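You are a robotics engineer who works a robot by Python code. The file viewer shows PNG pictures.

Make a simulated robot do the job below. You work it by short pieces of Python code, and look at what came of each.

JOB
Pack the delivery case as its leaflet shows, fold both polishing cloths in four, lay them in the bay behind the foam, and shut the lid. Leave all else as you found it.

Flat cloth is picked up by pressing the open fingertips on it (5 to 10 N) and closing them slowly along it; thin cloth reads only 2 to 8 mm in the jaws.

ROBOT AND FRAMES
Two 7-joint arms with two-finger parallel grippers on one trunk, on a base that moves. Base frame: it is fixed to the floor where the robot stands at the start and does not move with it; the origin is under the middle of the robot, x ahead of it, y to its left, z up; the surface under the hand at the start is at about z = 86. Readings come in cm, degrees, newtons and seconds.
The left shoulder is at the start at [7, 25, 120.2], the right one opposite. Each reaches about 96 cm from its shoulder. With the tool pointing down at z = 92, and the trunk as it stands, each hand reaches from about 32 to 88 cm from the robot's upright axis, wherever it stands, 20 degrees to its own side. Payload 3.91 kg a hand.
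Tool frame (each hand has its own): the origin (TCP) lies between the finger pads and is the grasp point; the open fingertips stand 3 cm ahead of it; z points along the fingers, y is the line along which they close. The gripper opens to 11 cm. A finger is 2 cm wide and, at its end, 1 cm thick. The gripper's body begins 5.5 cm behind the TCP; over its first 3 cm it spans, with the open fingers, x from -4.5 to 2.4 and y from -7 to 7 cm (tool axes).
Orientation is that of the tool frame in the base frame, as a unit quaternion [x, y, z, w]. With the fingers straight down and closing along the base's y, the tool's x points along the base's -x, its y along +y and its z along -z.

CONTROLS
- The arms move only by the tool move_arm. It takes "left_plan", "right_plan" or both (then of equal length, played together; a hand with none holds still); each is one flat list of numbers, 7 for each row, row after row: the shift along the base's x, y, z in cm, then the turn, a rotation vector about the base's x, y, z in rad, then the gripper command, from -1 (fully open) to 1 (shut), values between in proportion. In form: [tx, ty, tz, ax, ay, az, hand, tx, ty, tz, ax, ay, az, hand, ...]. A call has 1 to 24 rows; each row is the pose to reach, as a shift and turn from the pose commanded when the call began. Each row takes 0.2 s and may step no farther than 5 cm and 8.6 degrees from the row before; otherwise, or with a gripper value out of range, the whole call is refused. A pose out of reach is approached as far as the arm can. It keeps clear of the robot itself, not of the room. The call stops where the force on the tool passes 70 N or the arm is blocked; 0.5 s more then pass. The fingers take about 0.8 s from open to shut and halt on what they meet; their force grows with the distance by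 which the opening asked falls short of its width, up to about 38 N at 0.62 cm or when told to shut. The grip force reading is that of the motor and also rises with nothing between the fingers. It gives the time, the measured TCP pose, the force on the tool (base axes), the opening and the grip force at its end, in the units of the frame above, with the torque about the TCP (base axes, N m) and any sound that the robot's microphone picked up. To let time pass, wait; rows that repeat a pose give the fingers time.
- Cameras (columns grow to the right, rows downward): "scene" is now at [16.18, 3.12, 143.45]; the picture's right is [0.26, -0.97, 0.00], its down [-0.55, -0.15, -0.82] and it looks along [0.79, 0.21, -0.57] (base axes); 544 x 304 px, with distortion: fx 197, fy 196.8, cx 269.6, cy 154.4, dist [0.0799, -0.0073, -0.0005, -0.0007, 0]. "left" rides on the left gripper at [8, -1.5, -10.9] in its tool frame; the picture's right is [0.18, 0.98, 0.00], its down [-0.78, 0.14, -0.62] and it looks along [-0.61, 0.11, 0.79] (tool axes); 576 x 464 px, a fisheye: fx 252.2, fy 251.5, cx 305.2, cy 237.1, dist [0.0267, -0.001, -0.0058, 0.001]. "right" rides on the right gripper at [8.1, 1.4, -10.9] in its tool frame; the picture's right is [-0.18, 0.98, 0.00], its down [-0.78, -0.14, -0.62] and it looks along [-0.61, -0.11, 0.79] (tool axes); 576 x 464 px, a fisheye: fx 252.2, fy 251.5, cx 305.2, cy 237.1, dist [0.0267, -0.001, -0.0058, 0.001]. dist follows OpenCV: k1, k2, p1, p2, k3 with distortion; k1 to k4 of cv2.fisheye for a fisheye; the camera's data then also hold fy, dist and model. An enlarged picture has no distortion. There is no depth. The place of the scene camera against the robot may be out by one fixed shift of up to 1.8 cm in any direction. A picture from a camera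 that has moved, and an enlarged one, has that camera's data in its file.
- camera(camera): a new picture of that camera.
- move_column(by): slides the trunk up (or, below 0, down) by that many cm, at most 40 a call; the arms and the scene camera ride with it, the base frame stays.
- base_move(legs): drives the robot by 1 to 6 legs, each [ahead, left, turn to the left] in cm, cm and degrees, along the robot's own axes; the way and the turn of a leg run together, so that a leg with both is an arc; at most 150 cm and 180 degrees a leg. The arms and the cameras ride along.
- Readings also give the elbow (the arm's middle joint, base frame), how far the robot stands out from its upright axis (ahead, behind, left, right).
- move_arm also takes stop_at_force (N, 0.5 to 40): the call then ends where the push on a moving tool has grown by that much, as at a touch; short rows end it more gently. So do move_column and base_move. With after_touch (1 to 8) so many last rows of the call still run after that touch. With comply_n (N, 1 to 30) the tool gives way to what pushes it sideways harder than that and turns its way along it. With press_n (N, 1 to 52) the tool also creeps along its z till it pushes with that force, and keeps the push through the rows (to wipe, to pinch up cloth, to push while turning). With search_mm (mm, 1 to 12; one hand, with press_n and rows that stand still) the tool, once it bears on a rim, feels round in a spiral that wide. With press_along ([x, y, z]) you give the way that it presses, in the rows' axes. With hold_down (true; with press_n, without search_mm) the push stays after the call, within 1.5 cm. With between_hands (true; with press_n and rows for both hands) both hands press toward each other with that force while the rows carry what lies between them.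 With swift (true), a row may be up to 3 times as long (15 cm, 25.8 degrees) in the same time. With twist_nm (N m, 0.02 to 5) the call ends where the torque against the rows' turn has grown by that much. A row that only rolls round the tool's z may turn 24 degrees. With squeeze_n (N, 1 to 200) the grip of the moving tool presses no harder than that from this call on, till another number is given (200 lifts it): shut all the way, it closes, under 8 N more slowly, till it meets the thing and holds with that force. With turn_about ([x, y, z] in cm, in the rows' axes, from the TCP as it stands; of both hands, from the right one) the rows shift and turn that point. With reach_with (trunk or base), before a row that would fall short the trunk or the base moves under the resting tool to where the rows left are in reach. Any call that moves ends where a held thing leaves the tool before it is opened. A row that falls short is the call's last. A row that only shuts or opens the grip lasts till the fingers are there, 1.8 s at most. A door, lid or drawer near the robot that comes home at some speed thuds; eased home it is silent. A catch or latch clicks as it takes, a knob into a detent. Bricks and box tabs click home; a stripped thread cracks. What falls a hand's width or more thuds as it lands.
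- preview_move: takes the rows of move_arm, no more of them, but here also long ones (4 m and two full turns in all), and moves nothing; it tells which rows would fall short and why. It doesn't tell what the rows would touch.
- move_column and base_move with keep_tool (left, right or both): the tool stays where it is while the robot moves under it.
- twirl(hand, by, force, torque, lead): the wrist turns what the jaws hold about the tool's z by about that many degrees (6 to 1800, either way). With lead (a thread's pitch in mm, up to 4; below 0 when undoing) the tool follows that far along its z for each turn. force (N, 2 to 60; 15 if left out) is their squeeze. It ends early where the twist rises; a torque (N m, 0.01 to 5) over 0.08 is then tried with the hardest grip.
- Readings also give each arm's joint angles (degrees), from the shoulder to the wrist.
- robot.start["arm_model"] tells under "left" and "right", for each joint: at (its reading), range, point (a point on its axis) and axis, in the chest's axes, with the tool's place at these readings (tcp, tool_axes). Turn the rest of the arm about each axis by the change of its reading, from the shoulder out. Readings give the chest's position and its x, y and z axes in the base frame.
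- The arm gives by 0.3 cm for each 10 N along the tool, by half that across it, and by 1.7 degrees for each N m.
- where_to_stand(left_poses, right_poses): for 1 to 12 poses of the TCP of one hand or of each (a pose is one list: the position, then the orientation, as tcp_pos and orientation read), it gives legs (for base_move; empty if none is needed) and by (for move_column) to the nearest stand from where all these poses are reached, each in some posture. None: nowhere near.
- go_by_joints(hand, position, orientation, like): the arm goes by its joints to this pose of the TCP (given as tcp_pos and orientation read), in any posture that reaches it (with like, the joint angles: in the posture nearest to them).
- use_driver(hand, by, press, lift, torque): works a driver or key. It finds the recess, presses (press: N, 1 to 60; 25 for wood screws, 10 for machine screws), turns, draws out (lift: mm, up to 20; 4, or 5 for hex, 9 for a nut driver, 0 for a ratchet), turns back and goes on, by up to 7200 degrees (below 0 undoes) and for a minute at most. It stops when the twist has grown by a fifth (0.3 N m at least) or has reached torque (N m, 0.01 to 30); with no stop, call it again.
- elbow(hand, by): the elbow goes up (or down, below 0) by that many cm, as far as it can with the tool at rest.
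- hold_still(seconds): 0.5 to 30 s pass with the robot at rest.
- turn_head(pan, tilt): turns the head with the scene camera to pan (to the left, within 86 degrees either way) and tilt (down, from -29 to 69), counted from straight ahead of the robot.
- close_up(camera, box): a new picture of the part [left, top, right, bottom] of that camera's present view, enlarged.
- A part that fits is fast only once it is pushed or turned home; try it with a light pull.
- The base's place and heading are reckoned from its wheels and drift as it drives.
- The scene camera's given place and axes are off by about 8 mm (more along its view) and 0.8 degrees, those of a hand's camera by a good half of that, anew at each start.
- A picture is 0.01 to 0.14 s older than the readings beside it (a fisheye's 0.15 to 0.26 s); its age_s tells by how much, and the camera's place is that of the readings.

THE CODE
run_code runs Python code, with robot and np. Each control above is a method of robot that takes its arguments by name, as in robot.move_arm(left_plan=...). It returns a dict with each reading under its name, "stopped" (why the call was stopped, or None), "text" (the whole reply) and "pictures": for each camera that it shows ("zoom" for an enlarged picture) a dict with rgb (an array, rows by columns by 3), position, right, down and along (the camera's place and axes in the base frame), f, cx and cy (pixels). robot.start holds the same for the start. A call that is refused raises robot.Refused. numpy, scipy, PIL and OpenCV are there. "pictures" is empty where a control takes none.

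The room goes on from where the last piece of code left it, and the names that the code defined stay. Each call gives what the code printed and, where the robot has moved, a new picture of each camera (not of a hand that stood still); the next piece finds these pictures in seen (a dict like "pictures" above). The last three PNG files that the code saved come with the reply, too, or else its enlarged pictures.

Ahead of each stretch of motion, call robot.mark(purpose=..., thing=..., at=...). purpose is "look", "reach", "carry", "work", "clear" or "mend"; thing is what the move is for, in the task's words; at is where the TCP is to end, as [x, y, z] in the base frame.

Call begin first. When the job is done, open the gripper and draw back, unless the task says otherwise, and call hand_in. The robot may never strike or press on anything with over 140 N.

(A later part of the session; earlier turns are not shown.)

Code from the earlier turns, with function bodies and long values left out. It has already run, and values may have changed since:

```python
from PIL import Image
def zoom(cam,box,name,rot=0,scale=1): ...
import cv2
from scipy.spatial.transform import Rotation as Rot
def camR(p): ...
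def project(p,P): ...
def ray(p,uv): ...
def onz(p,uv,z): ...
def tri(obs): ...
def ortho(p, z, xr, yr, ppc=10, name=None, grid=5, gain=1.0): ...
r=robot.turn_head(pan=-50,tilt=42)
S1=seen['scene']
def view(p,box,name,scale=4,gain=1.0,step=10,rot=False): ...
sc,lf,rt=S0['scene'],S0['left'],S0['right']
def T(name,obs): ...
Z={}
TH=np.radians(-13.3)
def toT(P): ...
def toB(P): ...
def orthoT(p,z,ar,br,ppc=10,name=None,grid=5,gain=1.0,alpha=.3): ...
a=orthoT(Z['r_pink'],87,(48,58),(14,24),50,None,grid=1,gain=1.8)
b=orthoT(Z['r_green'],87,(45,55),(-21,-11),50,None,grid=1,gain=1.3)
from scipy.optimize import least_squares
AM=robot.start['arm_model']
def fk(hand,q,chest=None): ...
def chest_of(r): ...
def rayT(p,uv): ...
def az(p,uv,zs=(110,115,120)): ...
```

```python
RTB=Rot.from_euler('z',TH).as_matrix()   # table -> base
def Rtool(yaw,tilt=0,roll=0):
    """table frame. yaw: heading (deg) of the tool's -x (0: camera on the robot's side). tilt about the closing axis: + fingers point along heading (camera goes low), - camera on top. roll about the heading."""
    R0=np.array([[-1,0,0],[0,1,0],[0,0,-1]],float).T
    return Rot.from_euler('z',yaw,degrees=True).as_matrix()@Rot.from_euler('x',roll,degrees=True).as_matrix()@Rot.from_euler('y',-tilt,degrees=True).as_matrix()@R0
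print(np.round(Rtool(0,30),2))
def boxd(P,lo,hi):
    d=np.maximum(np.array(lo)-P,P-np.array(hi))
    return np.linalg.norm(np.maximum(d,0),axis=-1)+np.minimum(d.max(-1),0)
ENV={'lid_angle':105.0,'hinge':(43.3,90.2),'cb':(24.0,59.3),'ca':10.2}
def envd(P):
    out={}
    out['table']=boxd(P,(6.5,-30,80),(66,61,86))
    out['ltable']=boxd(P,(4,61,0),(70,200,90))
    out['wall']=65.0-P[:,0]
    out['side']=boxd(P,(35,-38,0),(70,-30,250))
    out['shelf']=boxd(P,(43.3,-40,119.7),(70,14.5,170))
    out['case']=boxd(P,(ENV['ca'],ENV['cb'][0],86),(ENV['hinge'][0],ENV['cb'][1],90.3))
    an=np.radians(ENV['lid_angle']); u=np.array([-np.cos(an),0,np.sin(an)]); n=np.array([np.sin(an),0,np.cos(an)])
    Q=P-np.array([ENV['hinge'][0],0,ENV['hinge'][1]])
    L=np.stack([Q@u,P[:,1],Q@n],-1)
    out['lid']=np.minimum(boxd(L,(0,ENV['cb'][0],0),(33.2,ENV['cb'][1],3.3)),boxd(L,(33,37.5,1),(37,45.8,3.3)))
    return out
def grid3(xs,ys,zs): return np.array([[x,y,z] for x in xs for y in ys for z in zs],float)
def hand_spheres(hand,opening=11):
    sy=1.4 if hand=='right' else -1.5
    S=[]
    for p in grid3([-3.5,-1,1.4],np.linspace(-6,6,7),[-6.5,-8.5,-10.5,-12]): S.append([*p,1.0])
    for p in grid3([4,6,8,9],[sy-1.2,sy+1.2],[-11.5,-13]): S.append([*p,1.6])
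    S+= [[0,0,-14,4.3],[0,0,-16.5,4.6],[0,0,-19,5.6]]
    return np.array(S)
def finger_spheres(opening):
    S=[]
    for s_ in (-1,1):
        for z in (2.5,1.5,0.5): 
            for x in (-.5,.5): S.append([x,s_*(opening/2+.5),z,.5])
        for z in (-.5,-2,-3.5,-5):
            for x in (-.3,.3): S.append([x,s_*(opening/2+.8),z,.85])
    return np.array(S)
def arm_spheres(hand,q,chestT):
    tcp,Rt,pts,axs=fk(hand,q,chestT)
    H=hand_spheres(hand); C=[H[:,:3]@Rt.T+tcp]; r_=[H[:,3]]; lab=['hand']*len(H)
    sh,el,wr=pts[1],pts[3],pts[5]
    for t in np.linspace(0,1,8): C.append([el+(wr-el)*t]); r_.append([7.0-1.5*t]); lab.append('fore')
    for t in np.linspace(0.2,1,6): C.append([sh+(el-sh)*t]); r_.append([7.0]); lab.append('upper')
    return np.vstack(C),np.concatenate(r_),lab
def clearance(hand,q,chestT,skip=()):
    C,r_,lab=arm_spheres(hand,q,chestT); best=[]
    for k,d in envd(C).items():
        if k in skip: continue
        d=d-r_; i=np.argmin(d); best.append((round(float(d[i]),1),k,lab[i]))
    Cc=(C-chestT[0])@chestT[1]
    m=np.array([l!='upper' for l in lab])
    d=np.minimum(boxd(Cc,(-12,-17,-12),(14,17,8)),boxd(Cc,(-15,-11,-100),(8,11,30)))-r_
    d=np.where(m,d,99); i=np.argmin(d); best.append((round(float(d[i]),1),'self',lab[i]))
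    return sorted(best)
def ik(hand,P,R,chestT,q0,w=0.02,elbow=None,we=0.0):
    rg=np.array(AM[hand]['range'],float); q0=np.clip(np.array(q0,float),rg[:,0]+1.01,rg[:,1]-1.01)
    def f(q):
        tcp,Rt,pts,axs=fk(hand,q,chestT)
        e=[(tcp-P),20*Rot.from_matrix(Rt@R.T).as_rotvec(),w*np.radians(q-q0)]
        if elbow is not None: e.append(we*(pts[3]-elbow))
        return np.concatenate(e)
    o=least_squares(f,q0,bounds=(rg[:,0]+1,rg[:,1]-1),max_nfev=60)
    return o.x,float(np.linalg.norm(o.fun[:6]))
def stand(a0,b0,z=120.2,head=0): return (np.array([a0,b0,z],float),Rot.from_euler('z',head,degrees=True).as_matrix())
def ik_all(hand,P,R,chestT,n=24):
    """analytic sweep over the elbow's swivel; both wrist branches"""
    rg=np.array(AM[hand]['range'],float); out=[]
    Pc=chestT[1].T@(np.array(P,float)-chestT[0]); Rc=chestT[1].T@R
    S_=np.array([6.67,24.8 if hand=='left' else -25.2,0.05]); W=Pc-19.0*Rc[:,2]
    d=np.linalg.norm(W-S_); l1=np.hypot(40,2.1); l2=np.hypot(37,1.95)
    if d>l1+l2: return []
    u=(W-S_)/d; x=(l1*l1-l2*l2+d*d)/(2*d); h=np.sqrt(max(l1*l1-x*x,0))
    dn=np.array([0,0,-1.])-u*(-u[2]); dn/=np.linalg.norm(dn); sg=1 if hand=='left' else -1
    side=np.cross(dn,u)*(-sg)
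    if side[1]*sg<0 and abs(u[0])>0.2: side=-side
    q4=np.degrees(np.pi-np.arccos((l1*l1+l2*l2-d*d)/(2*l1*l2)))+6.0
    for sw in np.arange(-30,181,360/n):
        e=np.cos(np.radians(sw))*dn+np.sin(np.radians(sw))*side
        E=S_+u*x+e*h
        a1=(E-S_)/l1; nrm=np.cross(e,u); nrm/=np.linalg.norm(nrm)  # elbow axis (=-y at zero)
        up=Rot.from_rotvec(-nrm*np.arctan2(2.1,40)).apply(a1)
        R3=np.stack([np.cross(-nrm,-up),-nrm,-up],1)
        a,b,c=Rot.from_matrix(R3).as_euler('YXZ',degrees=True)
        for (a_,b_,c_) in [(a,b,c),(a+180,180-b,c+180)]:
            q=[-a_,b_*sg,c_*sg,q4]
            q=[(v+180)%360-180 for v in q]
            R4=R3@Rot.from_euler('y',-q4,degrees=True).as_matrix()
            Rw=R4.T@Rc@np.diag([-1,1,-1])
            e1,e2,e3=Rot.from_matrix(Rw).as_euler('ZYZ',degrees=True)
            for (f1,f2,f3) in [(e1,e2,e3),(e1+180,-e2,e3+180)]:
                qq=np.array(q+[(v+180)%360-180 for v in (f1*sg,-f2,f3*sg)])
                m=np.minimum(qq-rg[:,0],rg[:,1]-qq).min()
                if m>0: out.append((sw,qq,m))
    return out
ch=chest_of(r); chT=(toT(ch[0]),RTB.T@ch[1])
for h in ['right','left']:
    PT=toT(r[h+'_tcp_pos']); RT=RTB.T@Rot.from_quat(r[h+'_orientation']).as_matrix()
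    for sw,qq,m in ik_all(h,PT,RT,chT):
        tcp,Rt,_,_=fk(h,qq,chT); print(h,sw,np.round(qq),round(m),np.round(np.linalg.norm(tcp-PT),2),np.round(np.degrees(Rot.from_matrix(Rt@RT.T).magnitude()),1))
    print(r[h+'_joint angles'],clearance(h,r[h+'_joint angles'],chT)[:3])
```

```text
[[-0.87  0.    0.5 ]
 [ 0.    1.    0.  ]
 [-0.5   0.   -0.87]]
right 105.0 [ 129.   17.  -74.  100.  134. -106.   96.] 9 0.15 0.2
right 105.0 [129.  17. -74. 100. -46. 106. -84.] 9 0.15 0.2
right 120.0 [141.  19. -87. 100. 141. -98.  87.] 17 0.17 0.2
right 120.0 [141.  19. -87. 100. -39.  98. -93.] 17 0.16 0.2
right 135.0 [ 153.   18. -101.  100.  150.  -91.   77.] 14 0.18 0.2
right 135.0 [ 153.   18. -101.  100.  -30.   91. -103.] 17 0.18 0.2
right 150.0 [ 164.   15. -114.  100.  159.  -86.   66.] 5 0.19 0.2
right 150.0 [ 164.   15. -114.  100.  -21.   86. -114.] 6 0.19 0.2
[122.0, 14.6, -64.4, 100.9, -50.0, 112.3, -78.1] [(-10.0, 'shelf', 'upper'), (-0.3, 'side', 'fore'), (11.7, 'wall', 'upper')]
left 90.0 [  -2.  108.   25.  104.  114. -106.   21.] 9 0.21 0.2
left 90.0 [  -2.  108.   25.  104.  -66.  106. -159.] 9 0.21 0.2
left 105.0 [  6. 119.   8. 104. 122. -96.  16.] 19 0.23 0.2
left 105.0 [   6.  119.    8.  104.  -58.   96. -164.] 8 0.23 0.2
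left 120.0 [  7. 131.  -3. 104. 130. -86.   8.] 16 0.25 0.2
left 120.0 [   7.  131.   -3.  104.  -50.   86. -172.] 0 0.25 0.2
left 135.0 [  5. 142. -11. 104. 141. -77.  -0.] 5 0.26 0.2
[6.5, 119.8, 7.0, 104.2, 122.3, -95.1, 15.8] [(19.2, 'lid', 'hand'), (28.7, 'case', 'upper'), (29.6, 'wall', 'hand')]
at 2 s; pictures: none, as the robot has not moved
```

```python
def show(hand,name,P,R,chestT,top=3,branch=None):
    sol=[]
    for sw,qq,m in ik_all(hand,P,R,chestT,36):
        if branch is not None and np.sign(qq[5])!=branch: continue
        cl=clearance(hand,qq,chestT)
        cla=[c for c in cl if c[2]!='hand']
        sol.append((sw,qq,m,cl))
    print('--',name,len(sol))
    for br in (1,-1):
        s_=[x for x in sol if np.sign(x[1][5])==br]
        if not s_: continue
        best=max(s_,key=lambda x:min(x[2]/4,x[3][0][0]+2)+0.01*x[2])
        print('   br',br,'sw %d..%d'%(min(x[0] for x in s_),max(x[0] for x in s_)),'best sw',best[0],np.round(best[1]).astype(int).tolist(),'m',round(best[2]),best[3][:2])
def test(chT_):
    for nm,P,R in [('pink side',(53,19.4,89.8),Rtool(-105,-25)),('pink side b',(53,19.4,89.8),Rtool(75,25)),
       ('grey',(54.5,30.3,89.8),Rtool(-85,-45)),('grey b',(54.5,30.3,89.8),Rtool(95,45)),
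       ('green model',(50,-15.5,89.8),Rtool(165,-30)),('green model b',(50,-15.5,89.8),Rtool(-15,20)),
       ('green vial',(58.5,-22.5,91),Rtool(170,-35)),('red vial',(59,3,91),Rtool(180,-35)),('red vial b',(59,3,91),Rtool(0,20)),
       ('red hole',(14.7,55.7,91),Rtool(-130,-35)),('purple hole',(14.5,28,91),Rtool(-130,-35)),('red hole b',(14.7,55.7,91),Rtool(20,20)),('purple hole b',(14.5,28,91),Rtool(20,20)),
       ('pink pocket',(22,54,90),Rtool(-90,-25)),('green pocket',(22,45,90),Rtool(-90,-30)),('grey pocket 180',(22,36,90),Rtool(90,-45))]:
        show('right',nm,P,R,chT_)
test(stand(-17,16))
```

```text
-- pink side 31
   br 1 sw 0..140 best sw 90.0 [80, 14, -94, 68, -87, 57, -24] m 37 [(2.1, 'lid', 'hand'), (3.9, 'shelf', 'fore')]
   br -1 sw -10..140 best sw 30.0 [51, 1, -38, 68, 46, -89, 144] m 24 [(2.1, 'lid', 'hand'), (3.4, 'table', 'fore')]
-- pink side b 31
   br 1 sw 0..140 best sw 30.0 [51, 1, -38, 68, -134, 89, 144] m 24 [(1.7, 'lid', 'hand'), (3.4, 'table', 'fore')]
   br -1 sw -10..140 best sw 90.0 [80, 14, -94, 68, 93, -57, -24] m 37 [(1.7, 'lid', 'hand'), (3.9, 'shelf', 'fore')]
-- grey 30
   br 1 sw -10..140 best sw 80.0 [74, 0, -86, 44, -63, 57, -66] m 23 [(-0.5, 'lid', 'hand'), (2.5, 'wall', 'hand')]
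   br -1 sw -10..120 best sw 80.0 [74, 0, -86, 44, 117, -57, 114] m 23 [(-0.5, 'lid', 'hand'), (2.5, 'wall', 'hand')]
-- grey b 30
   br 1 sw -10..140 best sw 80.0 [74, 0, -86, 44, -63, 57, 114] m 23 [(-1.2, 'lid', 'hand'), (2.6, 'wall', 'hand')]
   br -1 sw -10..120 best sw 80.0 [74, 0, -86, 44, 117, -57, -66] m 23 [(-1.2, 'lid', 'hand'), (2.6, 'wall', 'hand')]
-- green model 27
   br 1 sw -30..130 best sw 70.0 [52, 47, -58, 99, -140, 80, 60] m 24 [(2.8, 'side', 'fore'), (6.7, 'table', 'hand')]
   br -1 sw -30..130 best sw 60.0 [44, 42, -46, 99, 35, -85, -127] m 30 [(3.8, 'side', 'fore'), (6.7, 'table', 'hand')]
-- green model b 29
   br 1 sw -30..130 best sw 50.0 [42, 36, -36, 94, -143, 95, -135] m 20 [(3.4, 'side', 'fore'), (3.9, 'table', 'fore')]
   br -1 sw -30..130 best sw 50.0 [42, 36, -36, 94, 37, -95, 45] m 20 [(3.4, 'side', 'fore'), (3.9, 'table', 'fore')]
-- green vial 26
   br 1 sw -30..130 best sw 40.0 [41, 32, -24, 82, -153, 78, 25] m 11 [(-0.2, 'side', 'fore'), (2.2, 'table', 'fore')]
   br -1 sw -30..130 best sw -30.0 [44, -11, 33, 82, -19, -81, 159] m 12 [(-0.0, 'table', 'fore'), (1.2, 'side', 'hand')]
-- red vial 27
   br 1 sw -20..140 best sw 80.0 [72, 27, -82, 81, -136, 67, 60] m 28 [(3.6, 'wall', 'hand'), (4.3, 'side', 'fore')]
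   br -1 sw 0..140 best sw 80.0 [72, 27, -82, 81, 44, -67, -120] m 48 [(3.6, 'wall', 'hand'), (4.3, 'side', 'fore')]
-- red vial b 29
   br 1 sw 30..140 best sw 80.0 [75, 23, -81, 71, -119, 75, -130] m 40 [(3.9, 'wall', 'hand'), (4.0, 'shelf', 'fore')]
   br -1 sw -20..140 best sw 80.0 [75, 23, -81, 71, 61, -75, 50] m 40 [(3.9, 'wall', 'hand'), (4.0, 'shelf', 'fore')]
-- red hole 0
-- purple hole 28
   br 1 sw -30..140 best sw 80.0 [71, 6, -103, 130, -148, 82, 77] m 14 [(3.2, 'case', 'hand'), (5.1, 'self', 'hand')]
   br -1 sw -30..140 best sw 60.0 [54, 9, -91, 130, 26, -91, -119] m 14 [(3.2, 'case', 'hand'), (3.6, 'table', 'fore')]
-- red hole b 0
-- purple hole b 20
   br 1 sw 50..140 best sw 90.0 [81, -4, -104, 121, -124, 89, -72] m 19 [(5.4, 'case', 'hand'), (5.9, 'self', 'hand')]
   br -1 sw 50..140 best sw 90.0 [81, -4, -104, 121, 56, -89, 108] m 19 [(5.4, 'case', 'hand'), (5.9, 'self', 'hand')]
-- pink pocket 0
-- green pocket 23
   br 1 sw 10..130 best sw 70.0 [66, -8, -89, 91, -118, 65, 9] m 15 [(2.7, 'case', 'hand'), (7.0, 'table', 'hand')]
   br -1 sw 10..130 best sw 100.0 [86, -11, -108, 91, 76, -44, -161] m 11 [(2.7, 'case', 'hand'), (7.0, 'table', 'hand')]
-- grey pocket 180 0
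at 2 s; pictures: none, as the robot has not moved
```

```python
import time
def score(hand,P,R,chT_,br=-1,n=18):
    best=-99,None
    for sw,qq,m in ik_all(hand,P,R,chT_,n):
        if br and np.sign(qq[5])!=br: continue
        cl=[c for c in clearance(hand,qq,chT_) if c[2]!='hand' or c[1]=='self']
        s_=min(m/3,cl[0][0] if cl else 9)
        if s_>best[0]: best=s_,(sw,qq)
    return best
poses=[('pink',(53,19.4,89.8),Rtool(-105,-25)),('grey',(54.5,30.3,89.8),Rtool(-85,-45)),('gm',(50,-15.5,89.8),Rtool(165,-25)),
 ('gv',(58.5,-22.5,91),Rtool(165,-30)),('rv',(59,3,91),Rtool(180,-30)),('rh',(14.7,55.7,91),Rtool(-125,-30)),('ph',(14.5,28,91),Rtool(-135,-30)),('pp',(22,54,90),Rtool(-90,-25)),('gp',(22,45,90),Rtool(-90,-25))]
t0=time.time(); res=[]
for a0 in (-24,-18):
  for b0 in (20,26,32):
    for hd in (0,13,26):
      for z in (120.2,130):
        sc_=[score('right',P,R,stand(a0,b0,z,hd))[0] for _,P,R in poses]
        res.append((min(sc_),a0,b0,hd,z,np.round(sc_,1).tolist()))
for x in sorted(res,reverse=True)[:14]: print(x)
print(time.time()-t0)
```

```text
(np.float64(4.072514273474771), -18, 20, 13, 130, [8.0, 10.4, 6.7, 4.6, 10.6, 4.1, 4.4, 4.1, 4.6])
(np.float64(3.783251774823318), -24, 26, 13, 130, [10.6, 9.1, 7.5, 5.7, 7.1, 7.6, 4.0, 3.8, 4.5])
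(np.float64(3.491011267331222), -24, 20, 26, 130, [9.3, 10.4, 7.7, 5.9, 9.3, 9.3, 3.5, 6.2, 4.7])
(np.float64(2.8030891626808248), -18, 32, 0, 130, [12.8, 9.0, 9.6, 5.5, 6.0, 6.2, 2.8, 4.2, 5.0])
(np.float64(2.5843786104244564), -24, 20, 13, 130, [11.4, 7.8, 7.4, 6.3, 9.0, 4.8, 6.0, 2.6, 4.2])
(np.float64(2.4826209224708387), -24, 32, 13, 130, [9.8, 9.5, 8.5, 5.7, 5.6, 10.4, 2.5, 4.1, 4.5])
(np.float64(2.415321074747586), -18, 26, 0, 130, [10.4, 7.7, 8.4, 5.7, 8.0, 3.4, 4.5, 2.4, 4.7])
(np.float64(2.3523189212780644), -18, 26, 13, 130, [9.5, 10.9, 8.1, 6.1, 8.6, 6.8, 2.4, 4.9, 4.2])
(np.float64(2.3196304358815687), -18, 20, 26, 130, [7.0, 12.9, 7.4, 6.5, 10.6, 7.9, 2.3, 4.1, 4.5])
(np.float64(1.6682072717417213), -24, 26, 26, 130, [10.9, 10.8, 7.6, 6.6, 7.2, 11.9, 1.7, 4.6, 4.5])
(np.float64(1.628208395204922), -18, 26, 0, 120.2, [7.0, 10.1, 5.6, 5.4, 10.6, 2.4, 1.6, 2.7, 4.5])
(np.float64(1.3350673599264269), -24, 20, 13, 120.2, [8.7, 10.4, 4.4, 2.7, 9.2, 4.7, 3.3, 1.3, 3.3])
(np.float64(1.0571619651595938), -24, 26, 13, 120.2, [7.1, 10.9, 6.5, 6.6, 10.8, 7.4, 1.1, 2.8, 4.9])
(np.float64(0.7863700551874141), -24, 32, 0, 120.2, [11.1, 8.7, 8.5, 4.1, 6.4, 6.0, 2.1, 0.8, 2.0])
1.9845061302185059
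at 2 s; pictures: none, as the robot has not moved
```

```python
p=Z['l_floor']
for uv in [(266,750),(272,790),(312,921)]:
    u,v=575-uv[0]/1.6,575-uv[1]/1.6
    print([np.round(onz(p,(u,v),z),1).tolist() for z in (15,30)])
p=zoom('right',[490,25,530,65],'z1.png',180,1.3)
p=zoom('left',[330,0,390,50],'z2.png',180,1.3)
```

```text
[[-7.8, 27.2, 15.0], [-2.5, 30.0, 30.0]]
[[-11.8, 25.9, 15.0], [-6.1, 28.9, 30.0]]
[[-22.6, 18.8, 15.0], [-15.5, 22.6, 30.0]]
at 2 s; pictures: z1.png, z2.png
```

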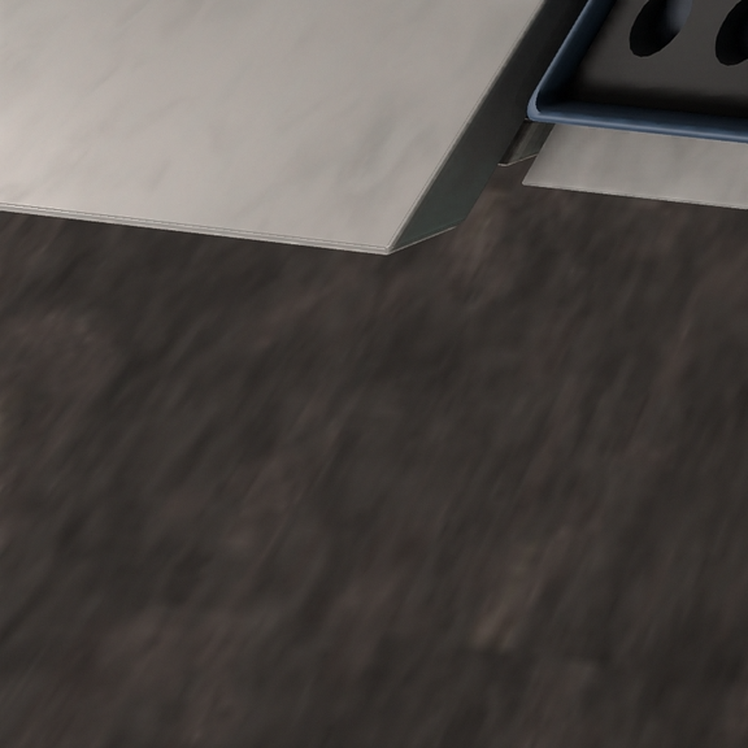

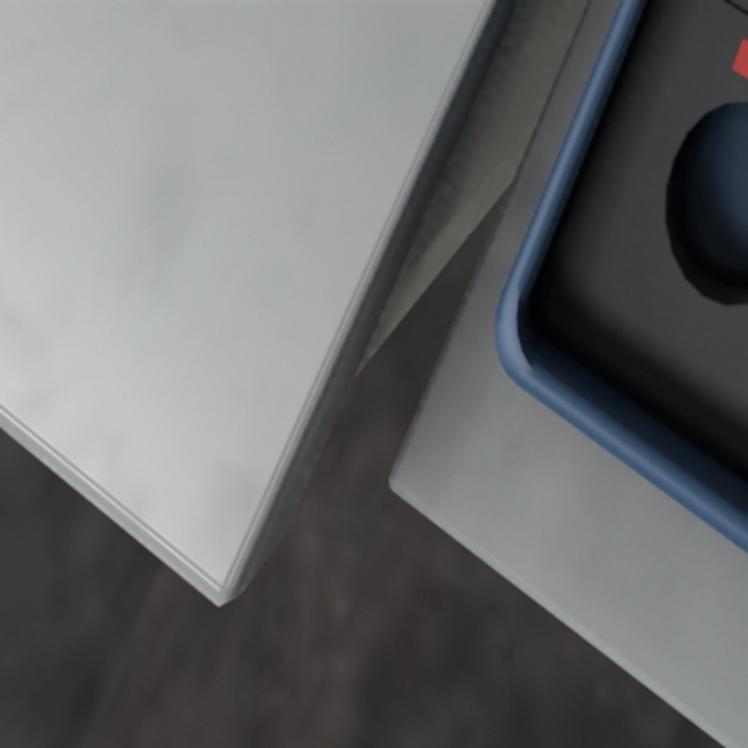

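```python
robot.mark(purpose='reach',thing='stand before the delivery case',at=[18.3,27.4,147.8])
r=robot.base_move(legs=[[-16.4,27.0,0]]); print(r['stopped'],r['robot x, y, heading'])
if not r['stopped']:
    r=robot.move_column(by=10); print(r['stopped'])
    r=robot.turn_head(pan=-22,tilt=46)
print(r['text'])
```

```text
None [-16.16, 26.62, -0.0]
None
time_s: 7.6
left_tcp_pos: [26.72, 78.06, 135.56]
left_orientation: [0.001, 1.0, -0.001, -0.001]
left_wrist_force: [0.8, 0.3, -0.3]
left_wrist_torque: [0.01, 0.02, 0.0]
left_grip_width: 11.01
left_grasp_force: 0.1
left_joint angles: [6.4, 119.8, 7.1, 104.2, 122.3, -95.1, 15.8]
left_elbow: [-9.74, 85.82, 150.17]
right_tcp_pos: [18.48, 26.82, 147.85]
right_orientation: [0.001, 1.0, 0.0, -0.001]
right_wrist_force: [0.9, 0.1, -0.6]
right_wrist_torque: [-0.01, 0.0, -0.03]
right_grip_width: 11.02
right_grasp_force: 0.0
right_joint angles: [121.8, 14.6, -64.4, 101.0, -50.1, 112.4, -78.0]
right_elbow: [23.54, -6.5, 151.59]
trunk travel left (down, up): [-73.7, 20.3]
robot x, y, heading: [-16.15, 26.62, -0.0]
stands out: [48.1, 29.0, 67.9, 40.4]
chest position: [-16.04, 26.87, 130.21]
chest axes: [[1.0, -0.0011, -0.0028], [0.0011, 1.0, -0.0016], [0.0028, 0.0016, 1.0]]
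head pan, tilt: [-22.1, 46.0]
at 8 s; pictures: scene, right, left
```

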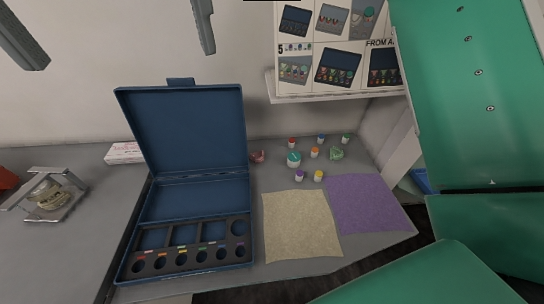

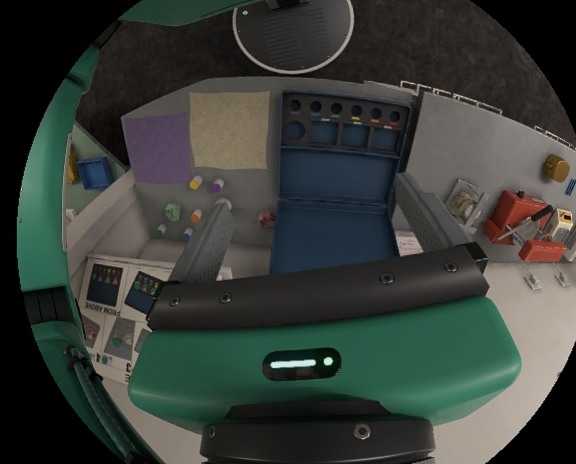

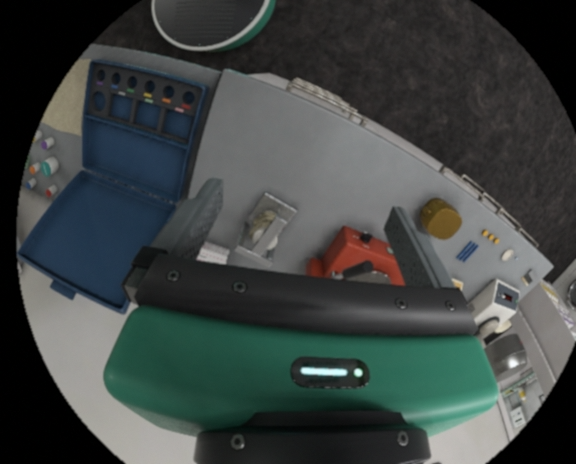

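```python
S2=dict(seen)
zoom('right',[55,245,185,400],'z1.png',180,1.8)
zoom('scene',[265,0,415,100],'z2.png',0,2)
def cu(cam,box): return robot.close_up(camera=cam,box=[float(x) for x in box])['pictures']['zoom']
Z['s2_foam']=cu('scene',[112,205,262,290])
Z['s2_things']=cu('scene',[245,120,365,190])
Z['r2_foam']=cu('right',[278,80,418,165])
Z['r2_things']=cu('right',[150,160,280,250])
Z['l2_foam']=cu('left',[80,50,210,150])
Z['l2_things']=cu('left',[15,125,85,205])
Image.fromarray(np.hstack([Z['r2_things']['rgb'],Z['l2_things']['rgb']])).save('z3.png')
```

```text
at 8 s; pictures: z1.png, z2.png, z3.png
```

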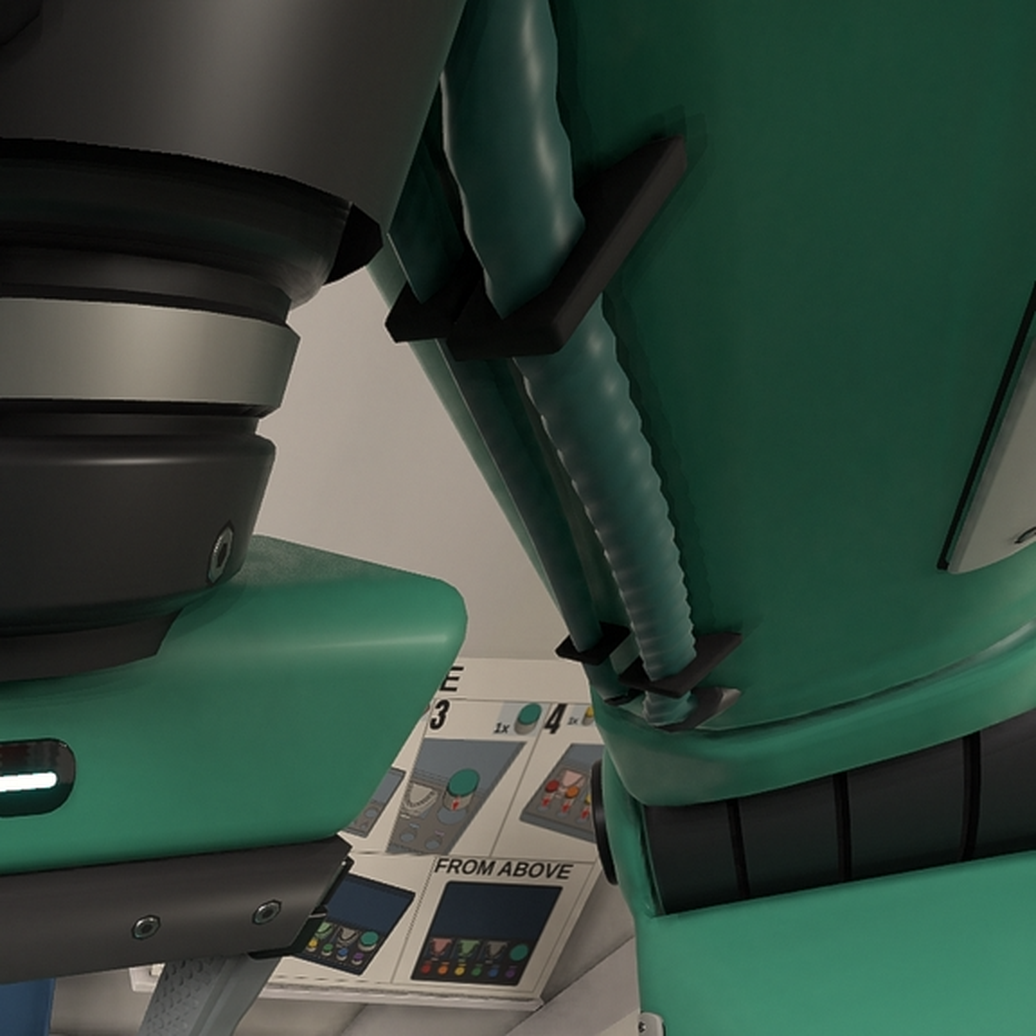

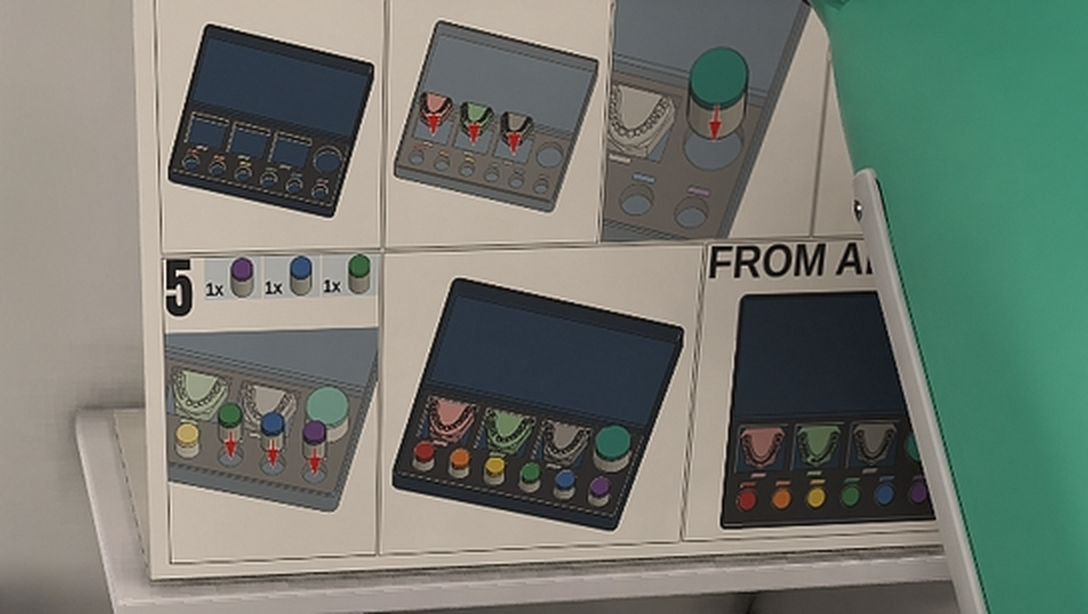

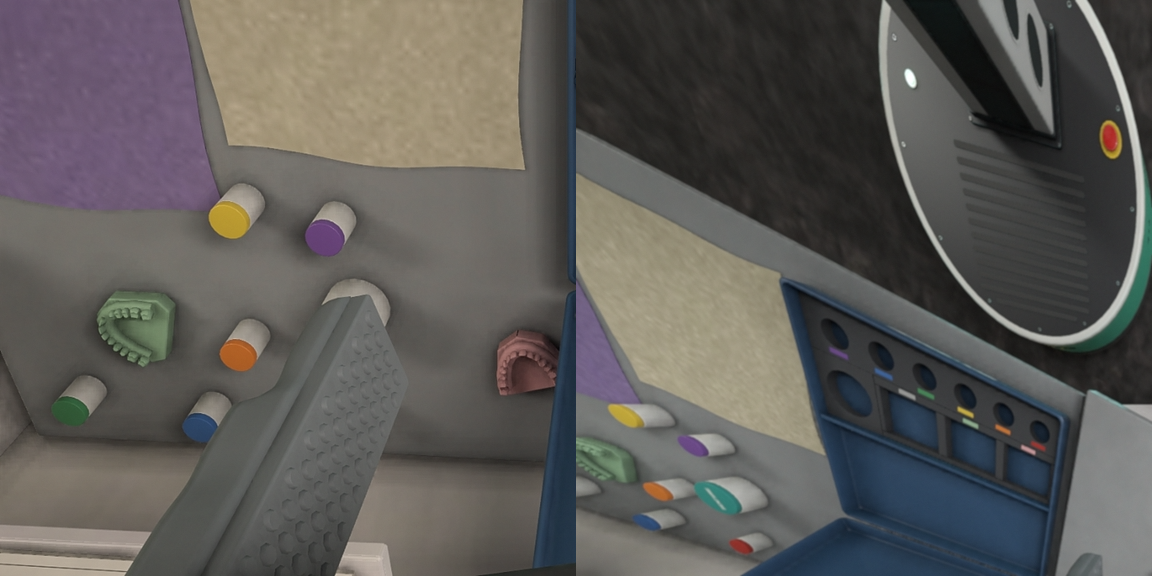

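```python
from scipy import ndimage as ndi
PTS={'Lred':(16.8,55.7,88.3),'Lorange':(16.7,50.1,88.3),'Lyellow':(16.6,44.6,88.3),'Lgreen':(16.5,39.0,88.3),'Lblue':(16.5,33.5,88.3),'Lpurple':(16.4,27.9,88.3),
 'Lpink':(18.0,54.2,88.3),'Llgreen':(17.9,45.3,88.3),'Lgrey':(17.8,36.3,88.3)}
for k,uv in dict(Vpurple=(284.7,125),Vred=(280.3,197),Vjar=(285.7,160),Vyellow=(251.7,120),Vorange=(245,170.5),Vblue=(227.5,199),Vgreen=(188,194.5)).items():
    PTS[k]=tuple(toT(onz(rt,uv,90.2)))
PTS={k:np.array(v,float) for k,v in PTS.items()}
print({k:np.round(v,1).tolist() for k,v in PTS.items() if k[0]=='V'})
HUE={'red':(0,9),'orange':(12,7),'yellow':(23,6),'green':(65,14),'blue':(107,9),'purple':(138,14),'jar':(86,9)}
def blob(p,k,c=None,dbg=None,half=None):
    c=PTS[k] if c is None else c
    half=half or (5.0 if k=='Vjar' else 3.4 if k[0]=='V' else 3.0); ppc=25
    ar=(c[0]-half,c[0]+half); br=(c[1]-half,c[1]+half)
    im=orthoT(p,c[2],ar,br,ppc,None,grid=0)
    ims=cv2.GaussianBlur(im,(0,0),1.0)
    hsv=cv2.cvtColor(ims,cv2.COLOR_RGB2HSV).astype(float); H,S_,V=hsv[...,0],hsv[...,1],hsv[...,2]
    nm=k[1:]
    if nm in HUE:
        h0,dh=HUE[nm]; d=np.abs((H-h0+90)%180-90)
        if nm=='red': d=np.abs((H-178+90)%180-90); dh=7
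        m=(d<dh)&(S_>(110 if nm in('red','orange','yellow','blue') else 70))&(V>45)
        if k=='Lblue': m&=V>0.7*np.percentile(V[m],97) if m.any() else m
    else:
        bg=np.median(V); 
        if nm=='pink': m=(np.abs((H+90)%180-90)<10)&(S_<125)&(S_>30)
        elif nm=='lgreen': m=(np.abs(H-55)<22)&(S_<100)&(S_>20)
        else: m=(S_<50)
        m&=V>bg*1.3+10
        if m.any(): m&=V>(bg+np.percentile(V[m],90))/2
    m=ndi.binary_fill_holes(ndi.binary_opening(m,iterations=2))
    lab,n=ndi.label(m)
    want={'V':6.6,'L':1.45}[k[0]] if k!='Vjar' else 23.5
    best=None
    for i in range(1,n+1):
        mm=lab==i; A=mm.sum()/ppc**2
        if mm[0].any() or mm[-1].any() or mm[:,0].any() or mm[:,-1].any(): continue
        if not .55*want<A<1.6*want: continue
        cy,cx=ndi.center_of_mass(mm); d=np.hypot(cy-m.shape[0]/2,cx-m.shape[1]/2)
        if best is None or d<best[0]: best=(d,cy,cx,A,mm)
    if best is None:
        if dbg is not None: dbg.append(cv2.resize(im,(130,130)))
        return None
    _,cy,cx,A,mm=best
    if k[0]=='L':   # refine by intensity-weighted edge (half level)
        reg=ndi.binary_dilation(mm,iterations=6); ring=ndi.binary_dilation(mm,iterations=8)&~reg
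        f=ims.astype(float); c1=np.median(f[ndi.binary_erosion(mm,iterations=3)],0); c0=np.median(f[ring],0)
        w=np.clip(((f-c0)@(c1-c0))/((c1-c0)@(c1-c0)),0,1); w=np.clip((w-.3)/.4,0,1)*ndi.binary_dilation(mm,iterations=4)
        cy,cx=ndi.center_of_mass(w); A=w.sum()/ppc**2
    X=np.array([ar[1]-(cy+.5)/ppc,br[1]-(cx+.5)/ppc,c[2]])
    if dbg is not None:
        d=im.copy(); d[mm^ndi.binary_erosion(mm)]=255; cv2.circle(d,(int(cx),int(cy)),2,(255,255,255),-1); dbg.append(cv2.resize(d,(130,130)))
    return X,A
OBS=[]  # (camera, stand, nominal position, nominal axes, point, direction in the camera's axes, weight)
def addobs(cam,st,p,keys,sheet=None,w=1.0,tag=''):
    dbg=[]; out=[]
    for k in keys:
        o=blob(p,k,dbg=dbg)
        if o is None: continue
        X,A=o; d=camR(p)@(toB(X)-p['position']); d/=np.linalg.norm(d)
        OBS.append(dict(cam=cam,st=st,pos=np.array(p['position'],float),R=camR(p),k=k,d=d,w=w,tag=tag,A=A))
        out.append((k,round(A,2)))
    if sheet is not None: sheet.append(np.hstack(dbg+[np.zeros((130,130,3),np.uint8)]*(9-len(dbg))))
    print(tag,out)
LK=[k for k in PTS if k[0]=='L']; VK=[k for k in PTS if k[0]=='V']
sh=[]
addobs('right',0,Z['r_foam'],LK,sh,tag='r0f'); addobs('left',0,Z['l_foam'],LK,sh,tag='l0f')
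addobs('scene',1,Z['s2_foam'],LK,sh,tag='s2f'); addobs('right',1,Z['r2_foam'],LK,sh,tag='r2f'); addobs('left',1,Z['l2_foam'],LK,sh,tag='l2f')
Image.fromarray(np.vstack(sh)).save('d1.png'); sh=[]
addobs('right',0,Z['r_things'],VK,sh,tag='r0t'); addobs('left',0,Z['l_things'],VK,sh,tag='l0t'); addobs('scene',0,Z['s1_things'],VK,sh,tag='s1t')
addobs('scene',1,Z['s2_things'],VK,sh,tag='s2t'); addobs('right',1,Z['r2_things'],VK,sh,tag='r2t'); addobs('left',1,Z['l2_things'],VK,sh,tag='l2t')
Image.fromarray(np.vstack(sh)).save('d2.png')
```

```text
{'Vpurple': [38.9, 3.9, 90.2], 'Vred': [58.1, 3.1, 90.2], 'Vjar': [47.6, 4.3, 90.2], 'Vyellow': [37.7, -3.7, 90.2], 'Vorange': [50.7, -5.9, 90.2], 'Vblue': [59.1, -11.4, 90.2], 'Vgreen': [57.8, -23.0, 90.2]}
r0f [('Lred', np.float64(1.24)), ('Lorange', np.float64(1.32)), ('Lyellow', np.float64(1.34)), ('Lgreen', np.float64(1.2)), ('Lpurple', np.float64(1.23)), ('Lpink', np.float64(1.4)), ('Llgreen', np.float64(1.39)), ('Lgrey', np.float64(1.38))]
l0f [('Lred', np.float64(1.5)), ('Lorange', np.float64(1.54)), ('Lyellow', np.float64(1.52)), ('Lgreen', np.float64(1.42)), ('Lblue', np.float64(1.39)), ('Lpurple', np.float64(1.38)), ('Lpink', np.float64(1.53)), ('Llgreen', np.float64(1.51)), ('Lgrey', np.float64(1.49))]
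s2f [('Lred', np.float64(1.34)), ('Lorange', np.float64(1.35)), ('Lyellow', np.float64(1.36)), ('Lgreen', np.float64(1.31)), ('Lblue', np.float64(1.31)), ('Lpurple', np.float64(1.32)), ('Lpink', np.float64(1.39)), ('Llgreen', np.float64(1.39)), ('Lgrey', np.float64(1.38))]
r2f [('Lred', np.float64(1.34)), ('Lorange', np.float64(1.34)), ('Lyellow', np.float64(1.34)), ('Lgreen', np.float64(1.31)), ('Lblue', np.float64(1.3)), ('Lpurple', np.float64(1.31)), ('Lpink', np.float64(1.4)), ('Llgreen', np.float64(1.4)), ('Lgrey', np.float64(1.39))]
l2f [('Lred', np.float64(1.66)), ('Lorange', np.float64(1.68)), ('Lyellow', np.float64(1.63)), ('Lgreen', np.float64(1.56)), ('Lblue', np.float64(1.49)), ('Lpurple', np.float64(1.51)), ('Lpink', np.float64(1.6)), ('Llgreen', np.float64(1.6)), ('Lgrey', np.float64(1.54))]
r0t [('Vpurple', np.float64(6.82)), ('Vred', np.float64(7.76)), ('Vjar', np.float64(25.2)), ('Vyellow', np.float64(7.56)), ('Vorange', np.float64(8.01)), ('Vblue', np.float64(6.65)), ('Vgreen', np.float64(7.8))]
l0t [('Vpurple', np.float64(8.29)), ('Vred', np.float64(8.75)), ('Vjar', np.float64(28.96)), ('Vyellow', np.float64(8.91)), ('Vorange', np.float64(9.65)), ('Vblue', np.float64(8.59))]
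s1t [('Vpurple', np.float64(7.39)), ('Vred', np.float64(8.46)), ('Vjar', np.float64(26.75)), ('Vyellow', np.float64(7.93)), ('Vorange', np.float64(8.45)), ('Vblue', np.float64(7.45)), ('Vgreen', np.float64(7.7))]
s2t [('Vpurple', np.float64(8.06)), ('Vred', np.float64(9.06)), ('Vjar', np.float64(27.81)), ('Vyellow', np.float64(8.65)), ('Vorange', np.float64(9.17)), ('Vblue', np.float64(8.26)), ('Vgreen', np.float64(8.75))]
r2t [('Vpurple', np.float64(7.6)), ('Vyellow', np.float64(8.3)), ('Vorange', np.float64(8.76)), ('Vblue', np.float64(7.44)), ('Vgreen', np.float64(8.34))]
l2t [('Vpurple', np.float64(8.48)), ('Vred', np.float64(9.09)), ('Vjar', np.float64(29.59)), ('Vyellow', np.float64(9.16)), ('Vorange', np.float64(10.27)), ('Vblue', np.float64(8.08))]
at 8 s; pictures: d1.png, d2.png
```

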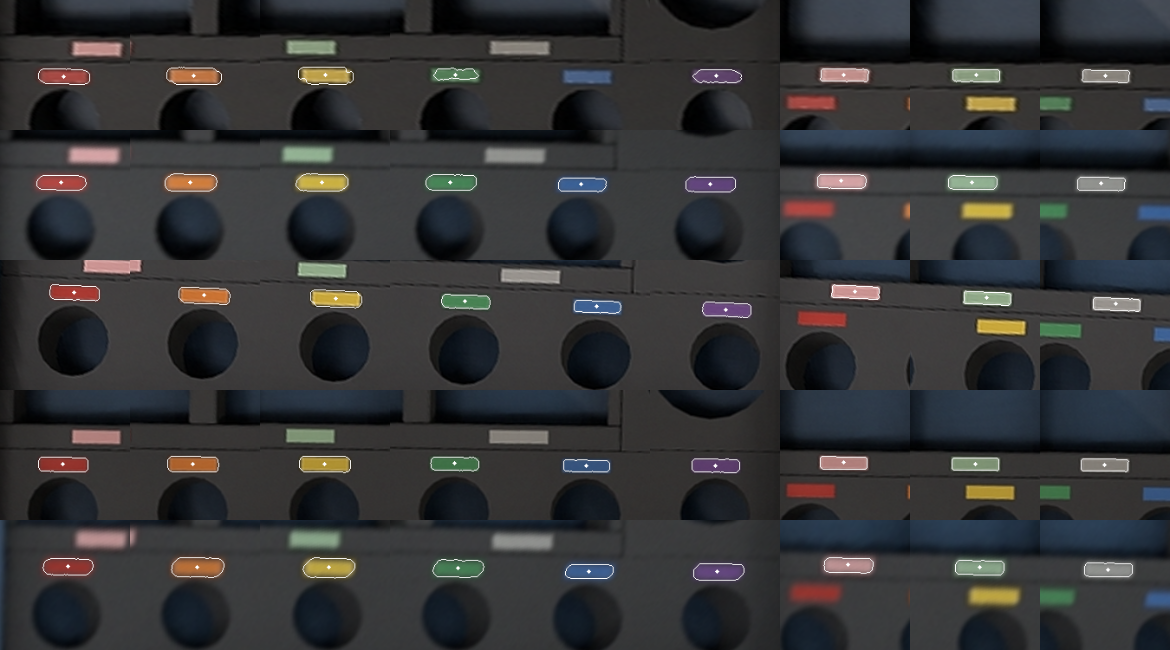

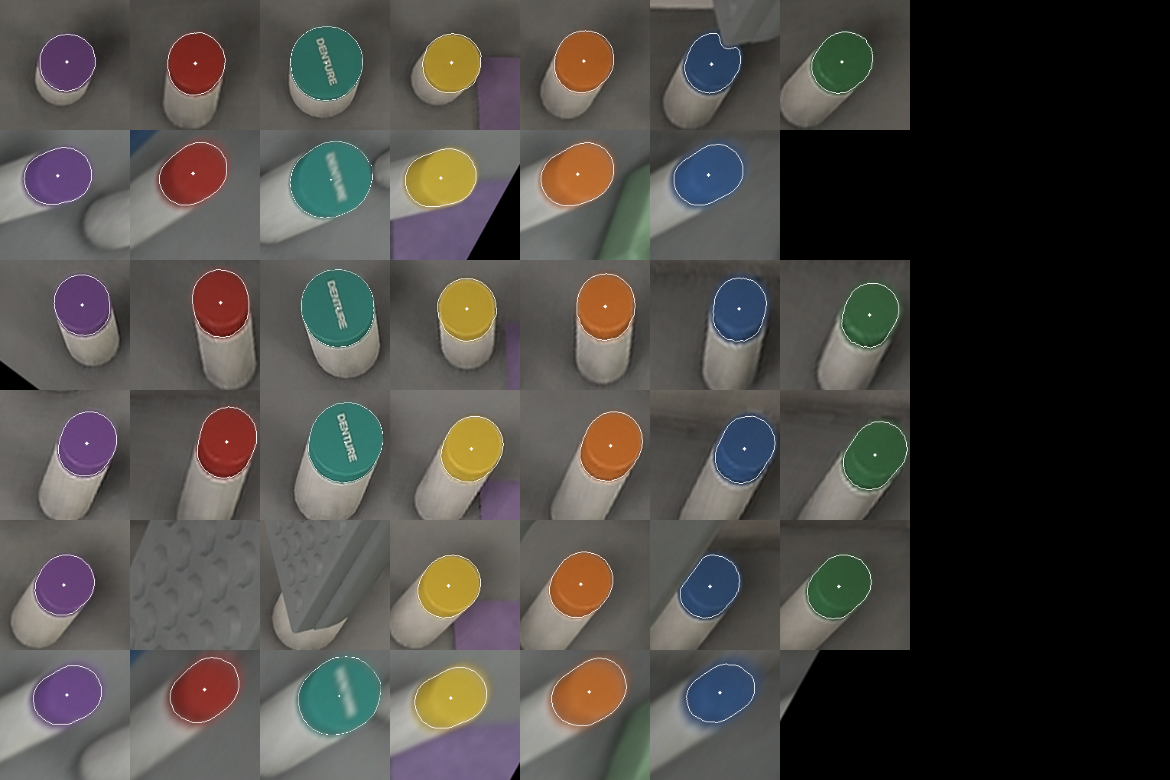

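```python
OBS=[o for o in OBS if not (o['tag'] in('r0t','r2t') and o['k']=='Vblue')]
CAL={'right':np.zeros(6),'left':np.zeros(6),'scene':np.zeros(6),'shift':np.zeros(3),'st':{}}
CUR=1
def corr(cam,pos,R,cal=None,st=None):
    cal=cal or CAL; e=cal[cam]
    R2=Rot.from_rotvec(np.radians(e[:3])).as_matrix().T@R; p2=pos+R.T@e[3:]
    if cam=='scene': p2=p2+cal['shift']
    if st is not None and st in cal['st']:
        s_=cal['st'][st]; Rz=Rot.from_euler('z',s_[2],degrees=True).as_matrix()
        p2=Rz@p2+np.array([s_[0],s_[1],0]); R2=R2@Rz.T
    return p2,R2
def C(cam,p,st=None):
    q=dict(p); pos,R=corr(cam,np.array(p['position'],float),camR(p),st=st)
    q['position']=pos; q['right'],q['down'],q['along']=R; return q
EXTRA=[]
def BA(verbose=True):
    keys=sorted({o['k'] for o in OBS}); sts=sorted({o['st'] for o in OBS}-{CUR})
    def unpack(x):
        cal={'right':x[0:6],'left':x[6:12],'scene':x[12:18],'shift':x[18:21],'st':{s_:x[21+3*i:24+3*i] for i,s_ in enumerate(sts)}}
        n=21+3*len(sts); return cal,{k:x[n+3*i:n+3*i+3] for i,k in enumerate(keys)}
    groups={}
    for o in OBS: groups.setdefault(o['tag'],[]).append(o)
    def f(x,detail=False):
        cal,P=unpack(x); res=[]; det={}
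        for tag,g in groups.items():
            o=g[0]; pos,R=corr(o['cam'],o['pos'],o['R'],cal,o['st'])
            V=(toB(np.array([P[o['k']] for o in g]))-pos)@R.T; dist=np.linalg.norm(V,axis=1)[:,None]
            e=(V/dist-np.array([o['d'] for o in g]))*dist   # cm
            m=e.mean(0); w=np.array([o['w'] for o in g])[:,None]
            res+=[((e-m)*w/0.04).ravel(),m*w.mean()/0.05]; det[tag]=(np.round(np.linalg.norm(m),3),np.round(np.abs(e-m).max(),3))
        for h in('right','left'): res+=[cal[h][:3]/0.35,cal[h][3:]/0.3]
        res+=[cal['scene'][:3]/0.55,cal['scene'][3:]/0.6,cal['shift']/0.9]
        for s_ in sts: res.append(cal['st'][s_]/np.array([0.7,0.7,0.5]))
        zs=np.array([P[k][2] for k in keys if k[0]=='V' and k!='Vjar']); 
        if len(zs): res.append((zs-zs.mean())/0.02)
        zs=np.array([P[k][2] for k in keys if k[0]=='L' and k[1:] in HUE]); res.append((zs-zs.mean())/0.02)
        zs=np.array([P[k][2] for k in keys if k[0]=='L' and k[1:] not in HUE]); res.append((zs-zs.mean())/0.02)
        res.append(np.concatenate([(P[k]-PTS[k])/5 for k in keys]))
        for fn in EXTRA: res.append(np.atleast_1d(fn(cal,P)))
        return det if detail else np.concatenate(res)
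    x0=np.concatenate([CAL['right'],CAL['left'],CAL['scene'],CAL['shift']]+[CAL['st'].get(s_,np.zeros(3)) for s_ in sts]+[PTS[k] for k in keys])
    o=least_squares(f,x0,loss='soft_l1',f_scale=2.0)
    cal,P=unpack(o.x); CAL.update(cal); PTS.update(P)
    sd=np.sqrt(np.diag(np.linalg.inv(o.jac.T@o.jac))); cs,Ps=unpack(sd)
    if verbose:
        print('cost',round(o.cost,1),{k:(float(a),float(b)) for k,(a,b) in f(o.x,True).items()})
        for k in('right','left','scene','shift'): print(k,np.round(cal[k],2),'+-',np.round(cs[k],2))
        print({k:np.round(v,2) for k,v in cal['st'].items()})
        for k in keys: print(k,np.round(P[k],2),np.round(Ps[k],2))
BA()
Z['rf1']=cu('right',[170,180,270,280]); Z['rf2']=cu('right',[375,155,475,255])
def drawpts(p,pts,lines=(),col=(255,0,0),im=None):
    im=p['rgb'].copy() if im is None else im
    uv=project(p,pts)
    for a,b in lines:
        if np.isfinite(uv[[a,b]]).all(): cv2.line(im,tuple((uv[a]*16).astype(int).tolist()),tuple((uv[b]*16).astype(int).tolist()),col,1,cv2.LINE_AA,4)
    if not lines:
        for q in uv:
            if np.isfinite(q).all(): cv2.circle(im,tuple((q*16).astype(int).tolist()),24,col,-1,cv2.LINE_AA,4)
    return im
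def tool(r,h='right'): return np.array(r[h+'_tcp_pos']),Rot.from_quat(r[h+'_orientation']).as_matrix()
P0,R0=tool(r); ims=[]
for k,sg in(('rf1',-1),('rf2',1)):
    pts=np.array([[-1,sg*5.51,-3],[-1,sg*5.51,3],[1,sg*5.51,3],[1,sg*5.51,-3],[1,sg*6.51,3],[1,sg*6.51,0]])@R0.T+P0
    ims.append(drawpts(C('right',Z[k]),pts,[(0,1),(1,2),(2,3),(2,4),(4,5)]))
Image.fromarray(np.hstack(ims)).save('d1.png')
```

```text
cost 12.4 {'r0f': (0.053, 0.015), 'l0f': (0.04, 0.017), 's2f': (0.007, 0.006), 'r2f': (0.057, 0.016), 'l2f': (0.049, 0.015), 'r0t': (0.023, 0.014), 'l0t': (0.046, 0.022), 's1t': (0.006, 0.016), 's2t': (0.011, 0.017), 'r2t': (0.018, 0.013), 'l2t': (0.04, 0.03)}
right [-0.09 -0.43  0.19 -0.07  0.17 -0.03] +- [0.18 0.17 0.18 0.25 0.24 0.22]
left [ 0.65 -0.06  0.08  0.22 -0.09  0.07] +- [0.14 0.15 0.18 0.26 0.24 0.23]
scene [-0.17 -0.6  -0.86 -0.32  0.39 -0.33] +- [0.15 0.18 0.18 0.22 0.42 0.4 ]
shift [-0.36 -0.6   0.11] +- [0.35 0.34 0.55]
{0: array([-0.05, -0.34, -0.12])}
Lblue [16.37 32.99 87.93] [0.29 0.27 0.38]
Lgreen [16.5  38.61 87.93] [0.29 0.26 0.38]
Lgrey [17.74 35.87 87.93] [0.29 0.27 0.38]
Llgreen [17.95 44.88 87.94] [0.29 0.25 0.38]
Lorange [16.76 49.82 87.94] [0.28 0.25 0.38]
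Lpink [18.16 53.9  87.94] [0.29 0.25 0.38]
Lpurple [16.24 27.4  87.93] [0.3  0.29 0.38]
Lred [16.89 55.42 87.94] [0.28 0.24 0.38]
Lyellow [16.63 44.21 87.94] [0.28 0.25 0.38]
Vblue [ 59.94 -12.62  89.44] [0.53 0.52 0.36]
Vgreen [ 58.54 -24.38  89.45] [0.55 0.58 0.36]
Vjar [48.1   3.32 90.1 ] [0.44 0.42 0.36]
Vorange [51.45 -7.   89.45] [0.48 0.47 0.36]
Vpurple [39.45  2.95 89.46] [0.4  0.4  0.36]
Vred [58.94  1.93 89.46] [0.5  0.44 0.36]
Vyellow [38.2  -4.52 89.45] [0.41 0.44 0.36]
at 8 s; pictures: d1.png
```

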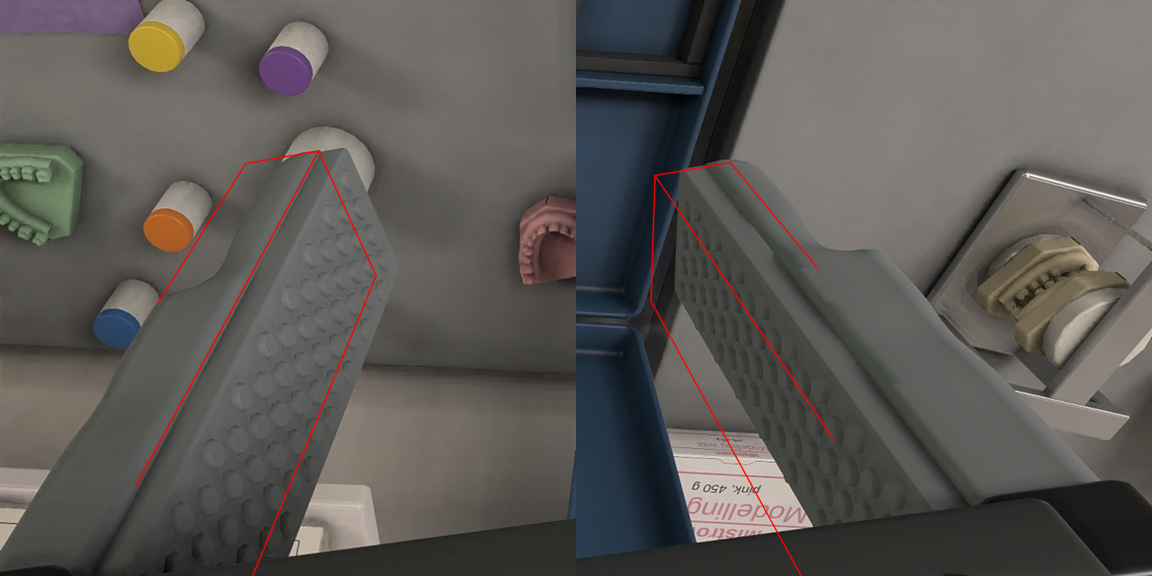

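```python
Z['lf1']=cu('left',[150,155,250,255]); Z['lf2']=cu('left',[365,185,465,285])
def crop(p,c,h=40,s=5,gain=1.4):
    l,t=int(c[0]-h),int(c[1]-h)
    M=np.array([[s,0,-l*s+(s-1)/2],[0,s,-t*s+(s-1)/2]],float)
    im=cv2.warpAffine(np.ascontiguousarray(p['rgb']),M,(2*h*s,2*h*s),flags=cv2.INTER_CUBIC)
    im=np.clip(im*float(gain),0,255).astype(np.uint8); ov=im.copy()
    for u in range(-(-l//10)*10,l+2*h,10):
        x=int((u-l)*s+(s-1)/2); cv2.line(ov,(x,0),(x,im.shape[0]),(255,255,0),1)
    for v in range(-(-t//10)*10,t+2*h,10):
        y=int((v-t)*s+(s-1)/2); cv2.line(ov,(0,y),(im.shape[1],y),(255,255,0),1)
    im=cv2.addWeighted(ov,.15,im,.85,0)
    for u in range(-(-l//10)*10,l+2*h,10): cv2.putText(im,str(u),(int((u-l)*s)+3,10),0,.33,(255,255,0),1)
    for v in range(-(-t//10)*10,t+2*h,10): cv2.putText(im,str(v),(1,int((v-t)*s)),0,.33,(255,255,0),1)
    return im
Image.fromarray(np.vstack([np.hstack([crop(Z['rf1'],(360,210),75,4),crop(Z['rf2'],(120,230),75,4)])])).save('d1.png')
Image.fromarray(np.hstack([Z['lf1']['rgb'],Z['lf2']['rgb']])).save('d2.png')
```

```text
at 8 s; pictures: d1.png, d2.png
```

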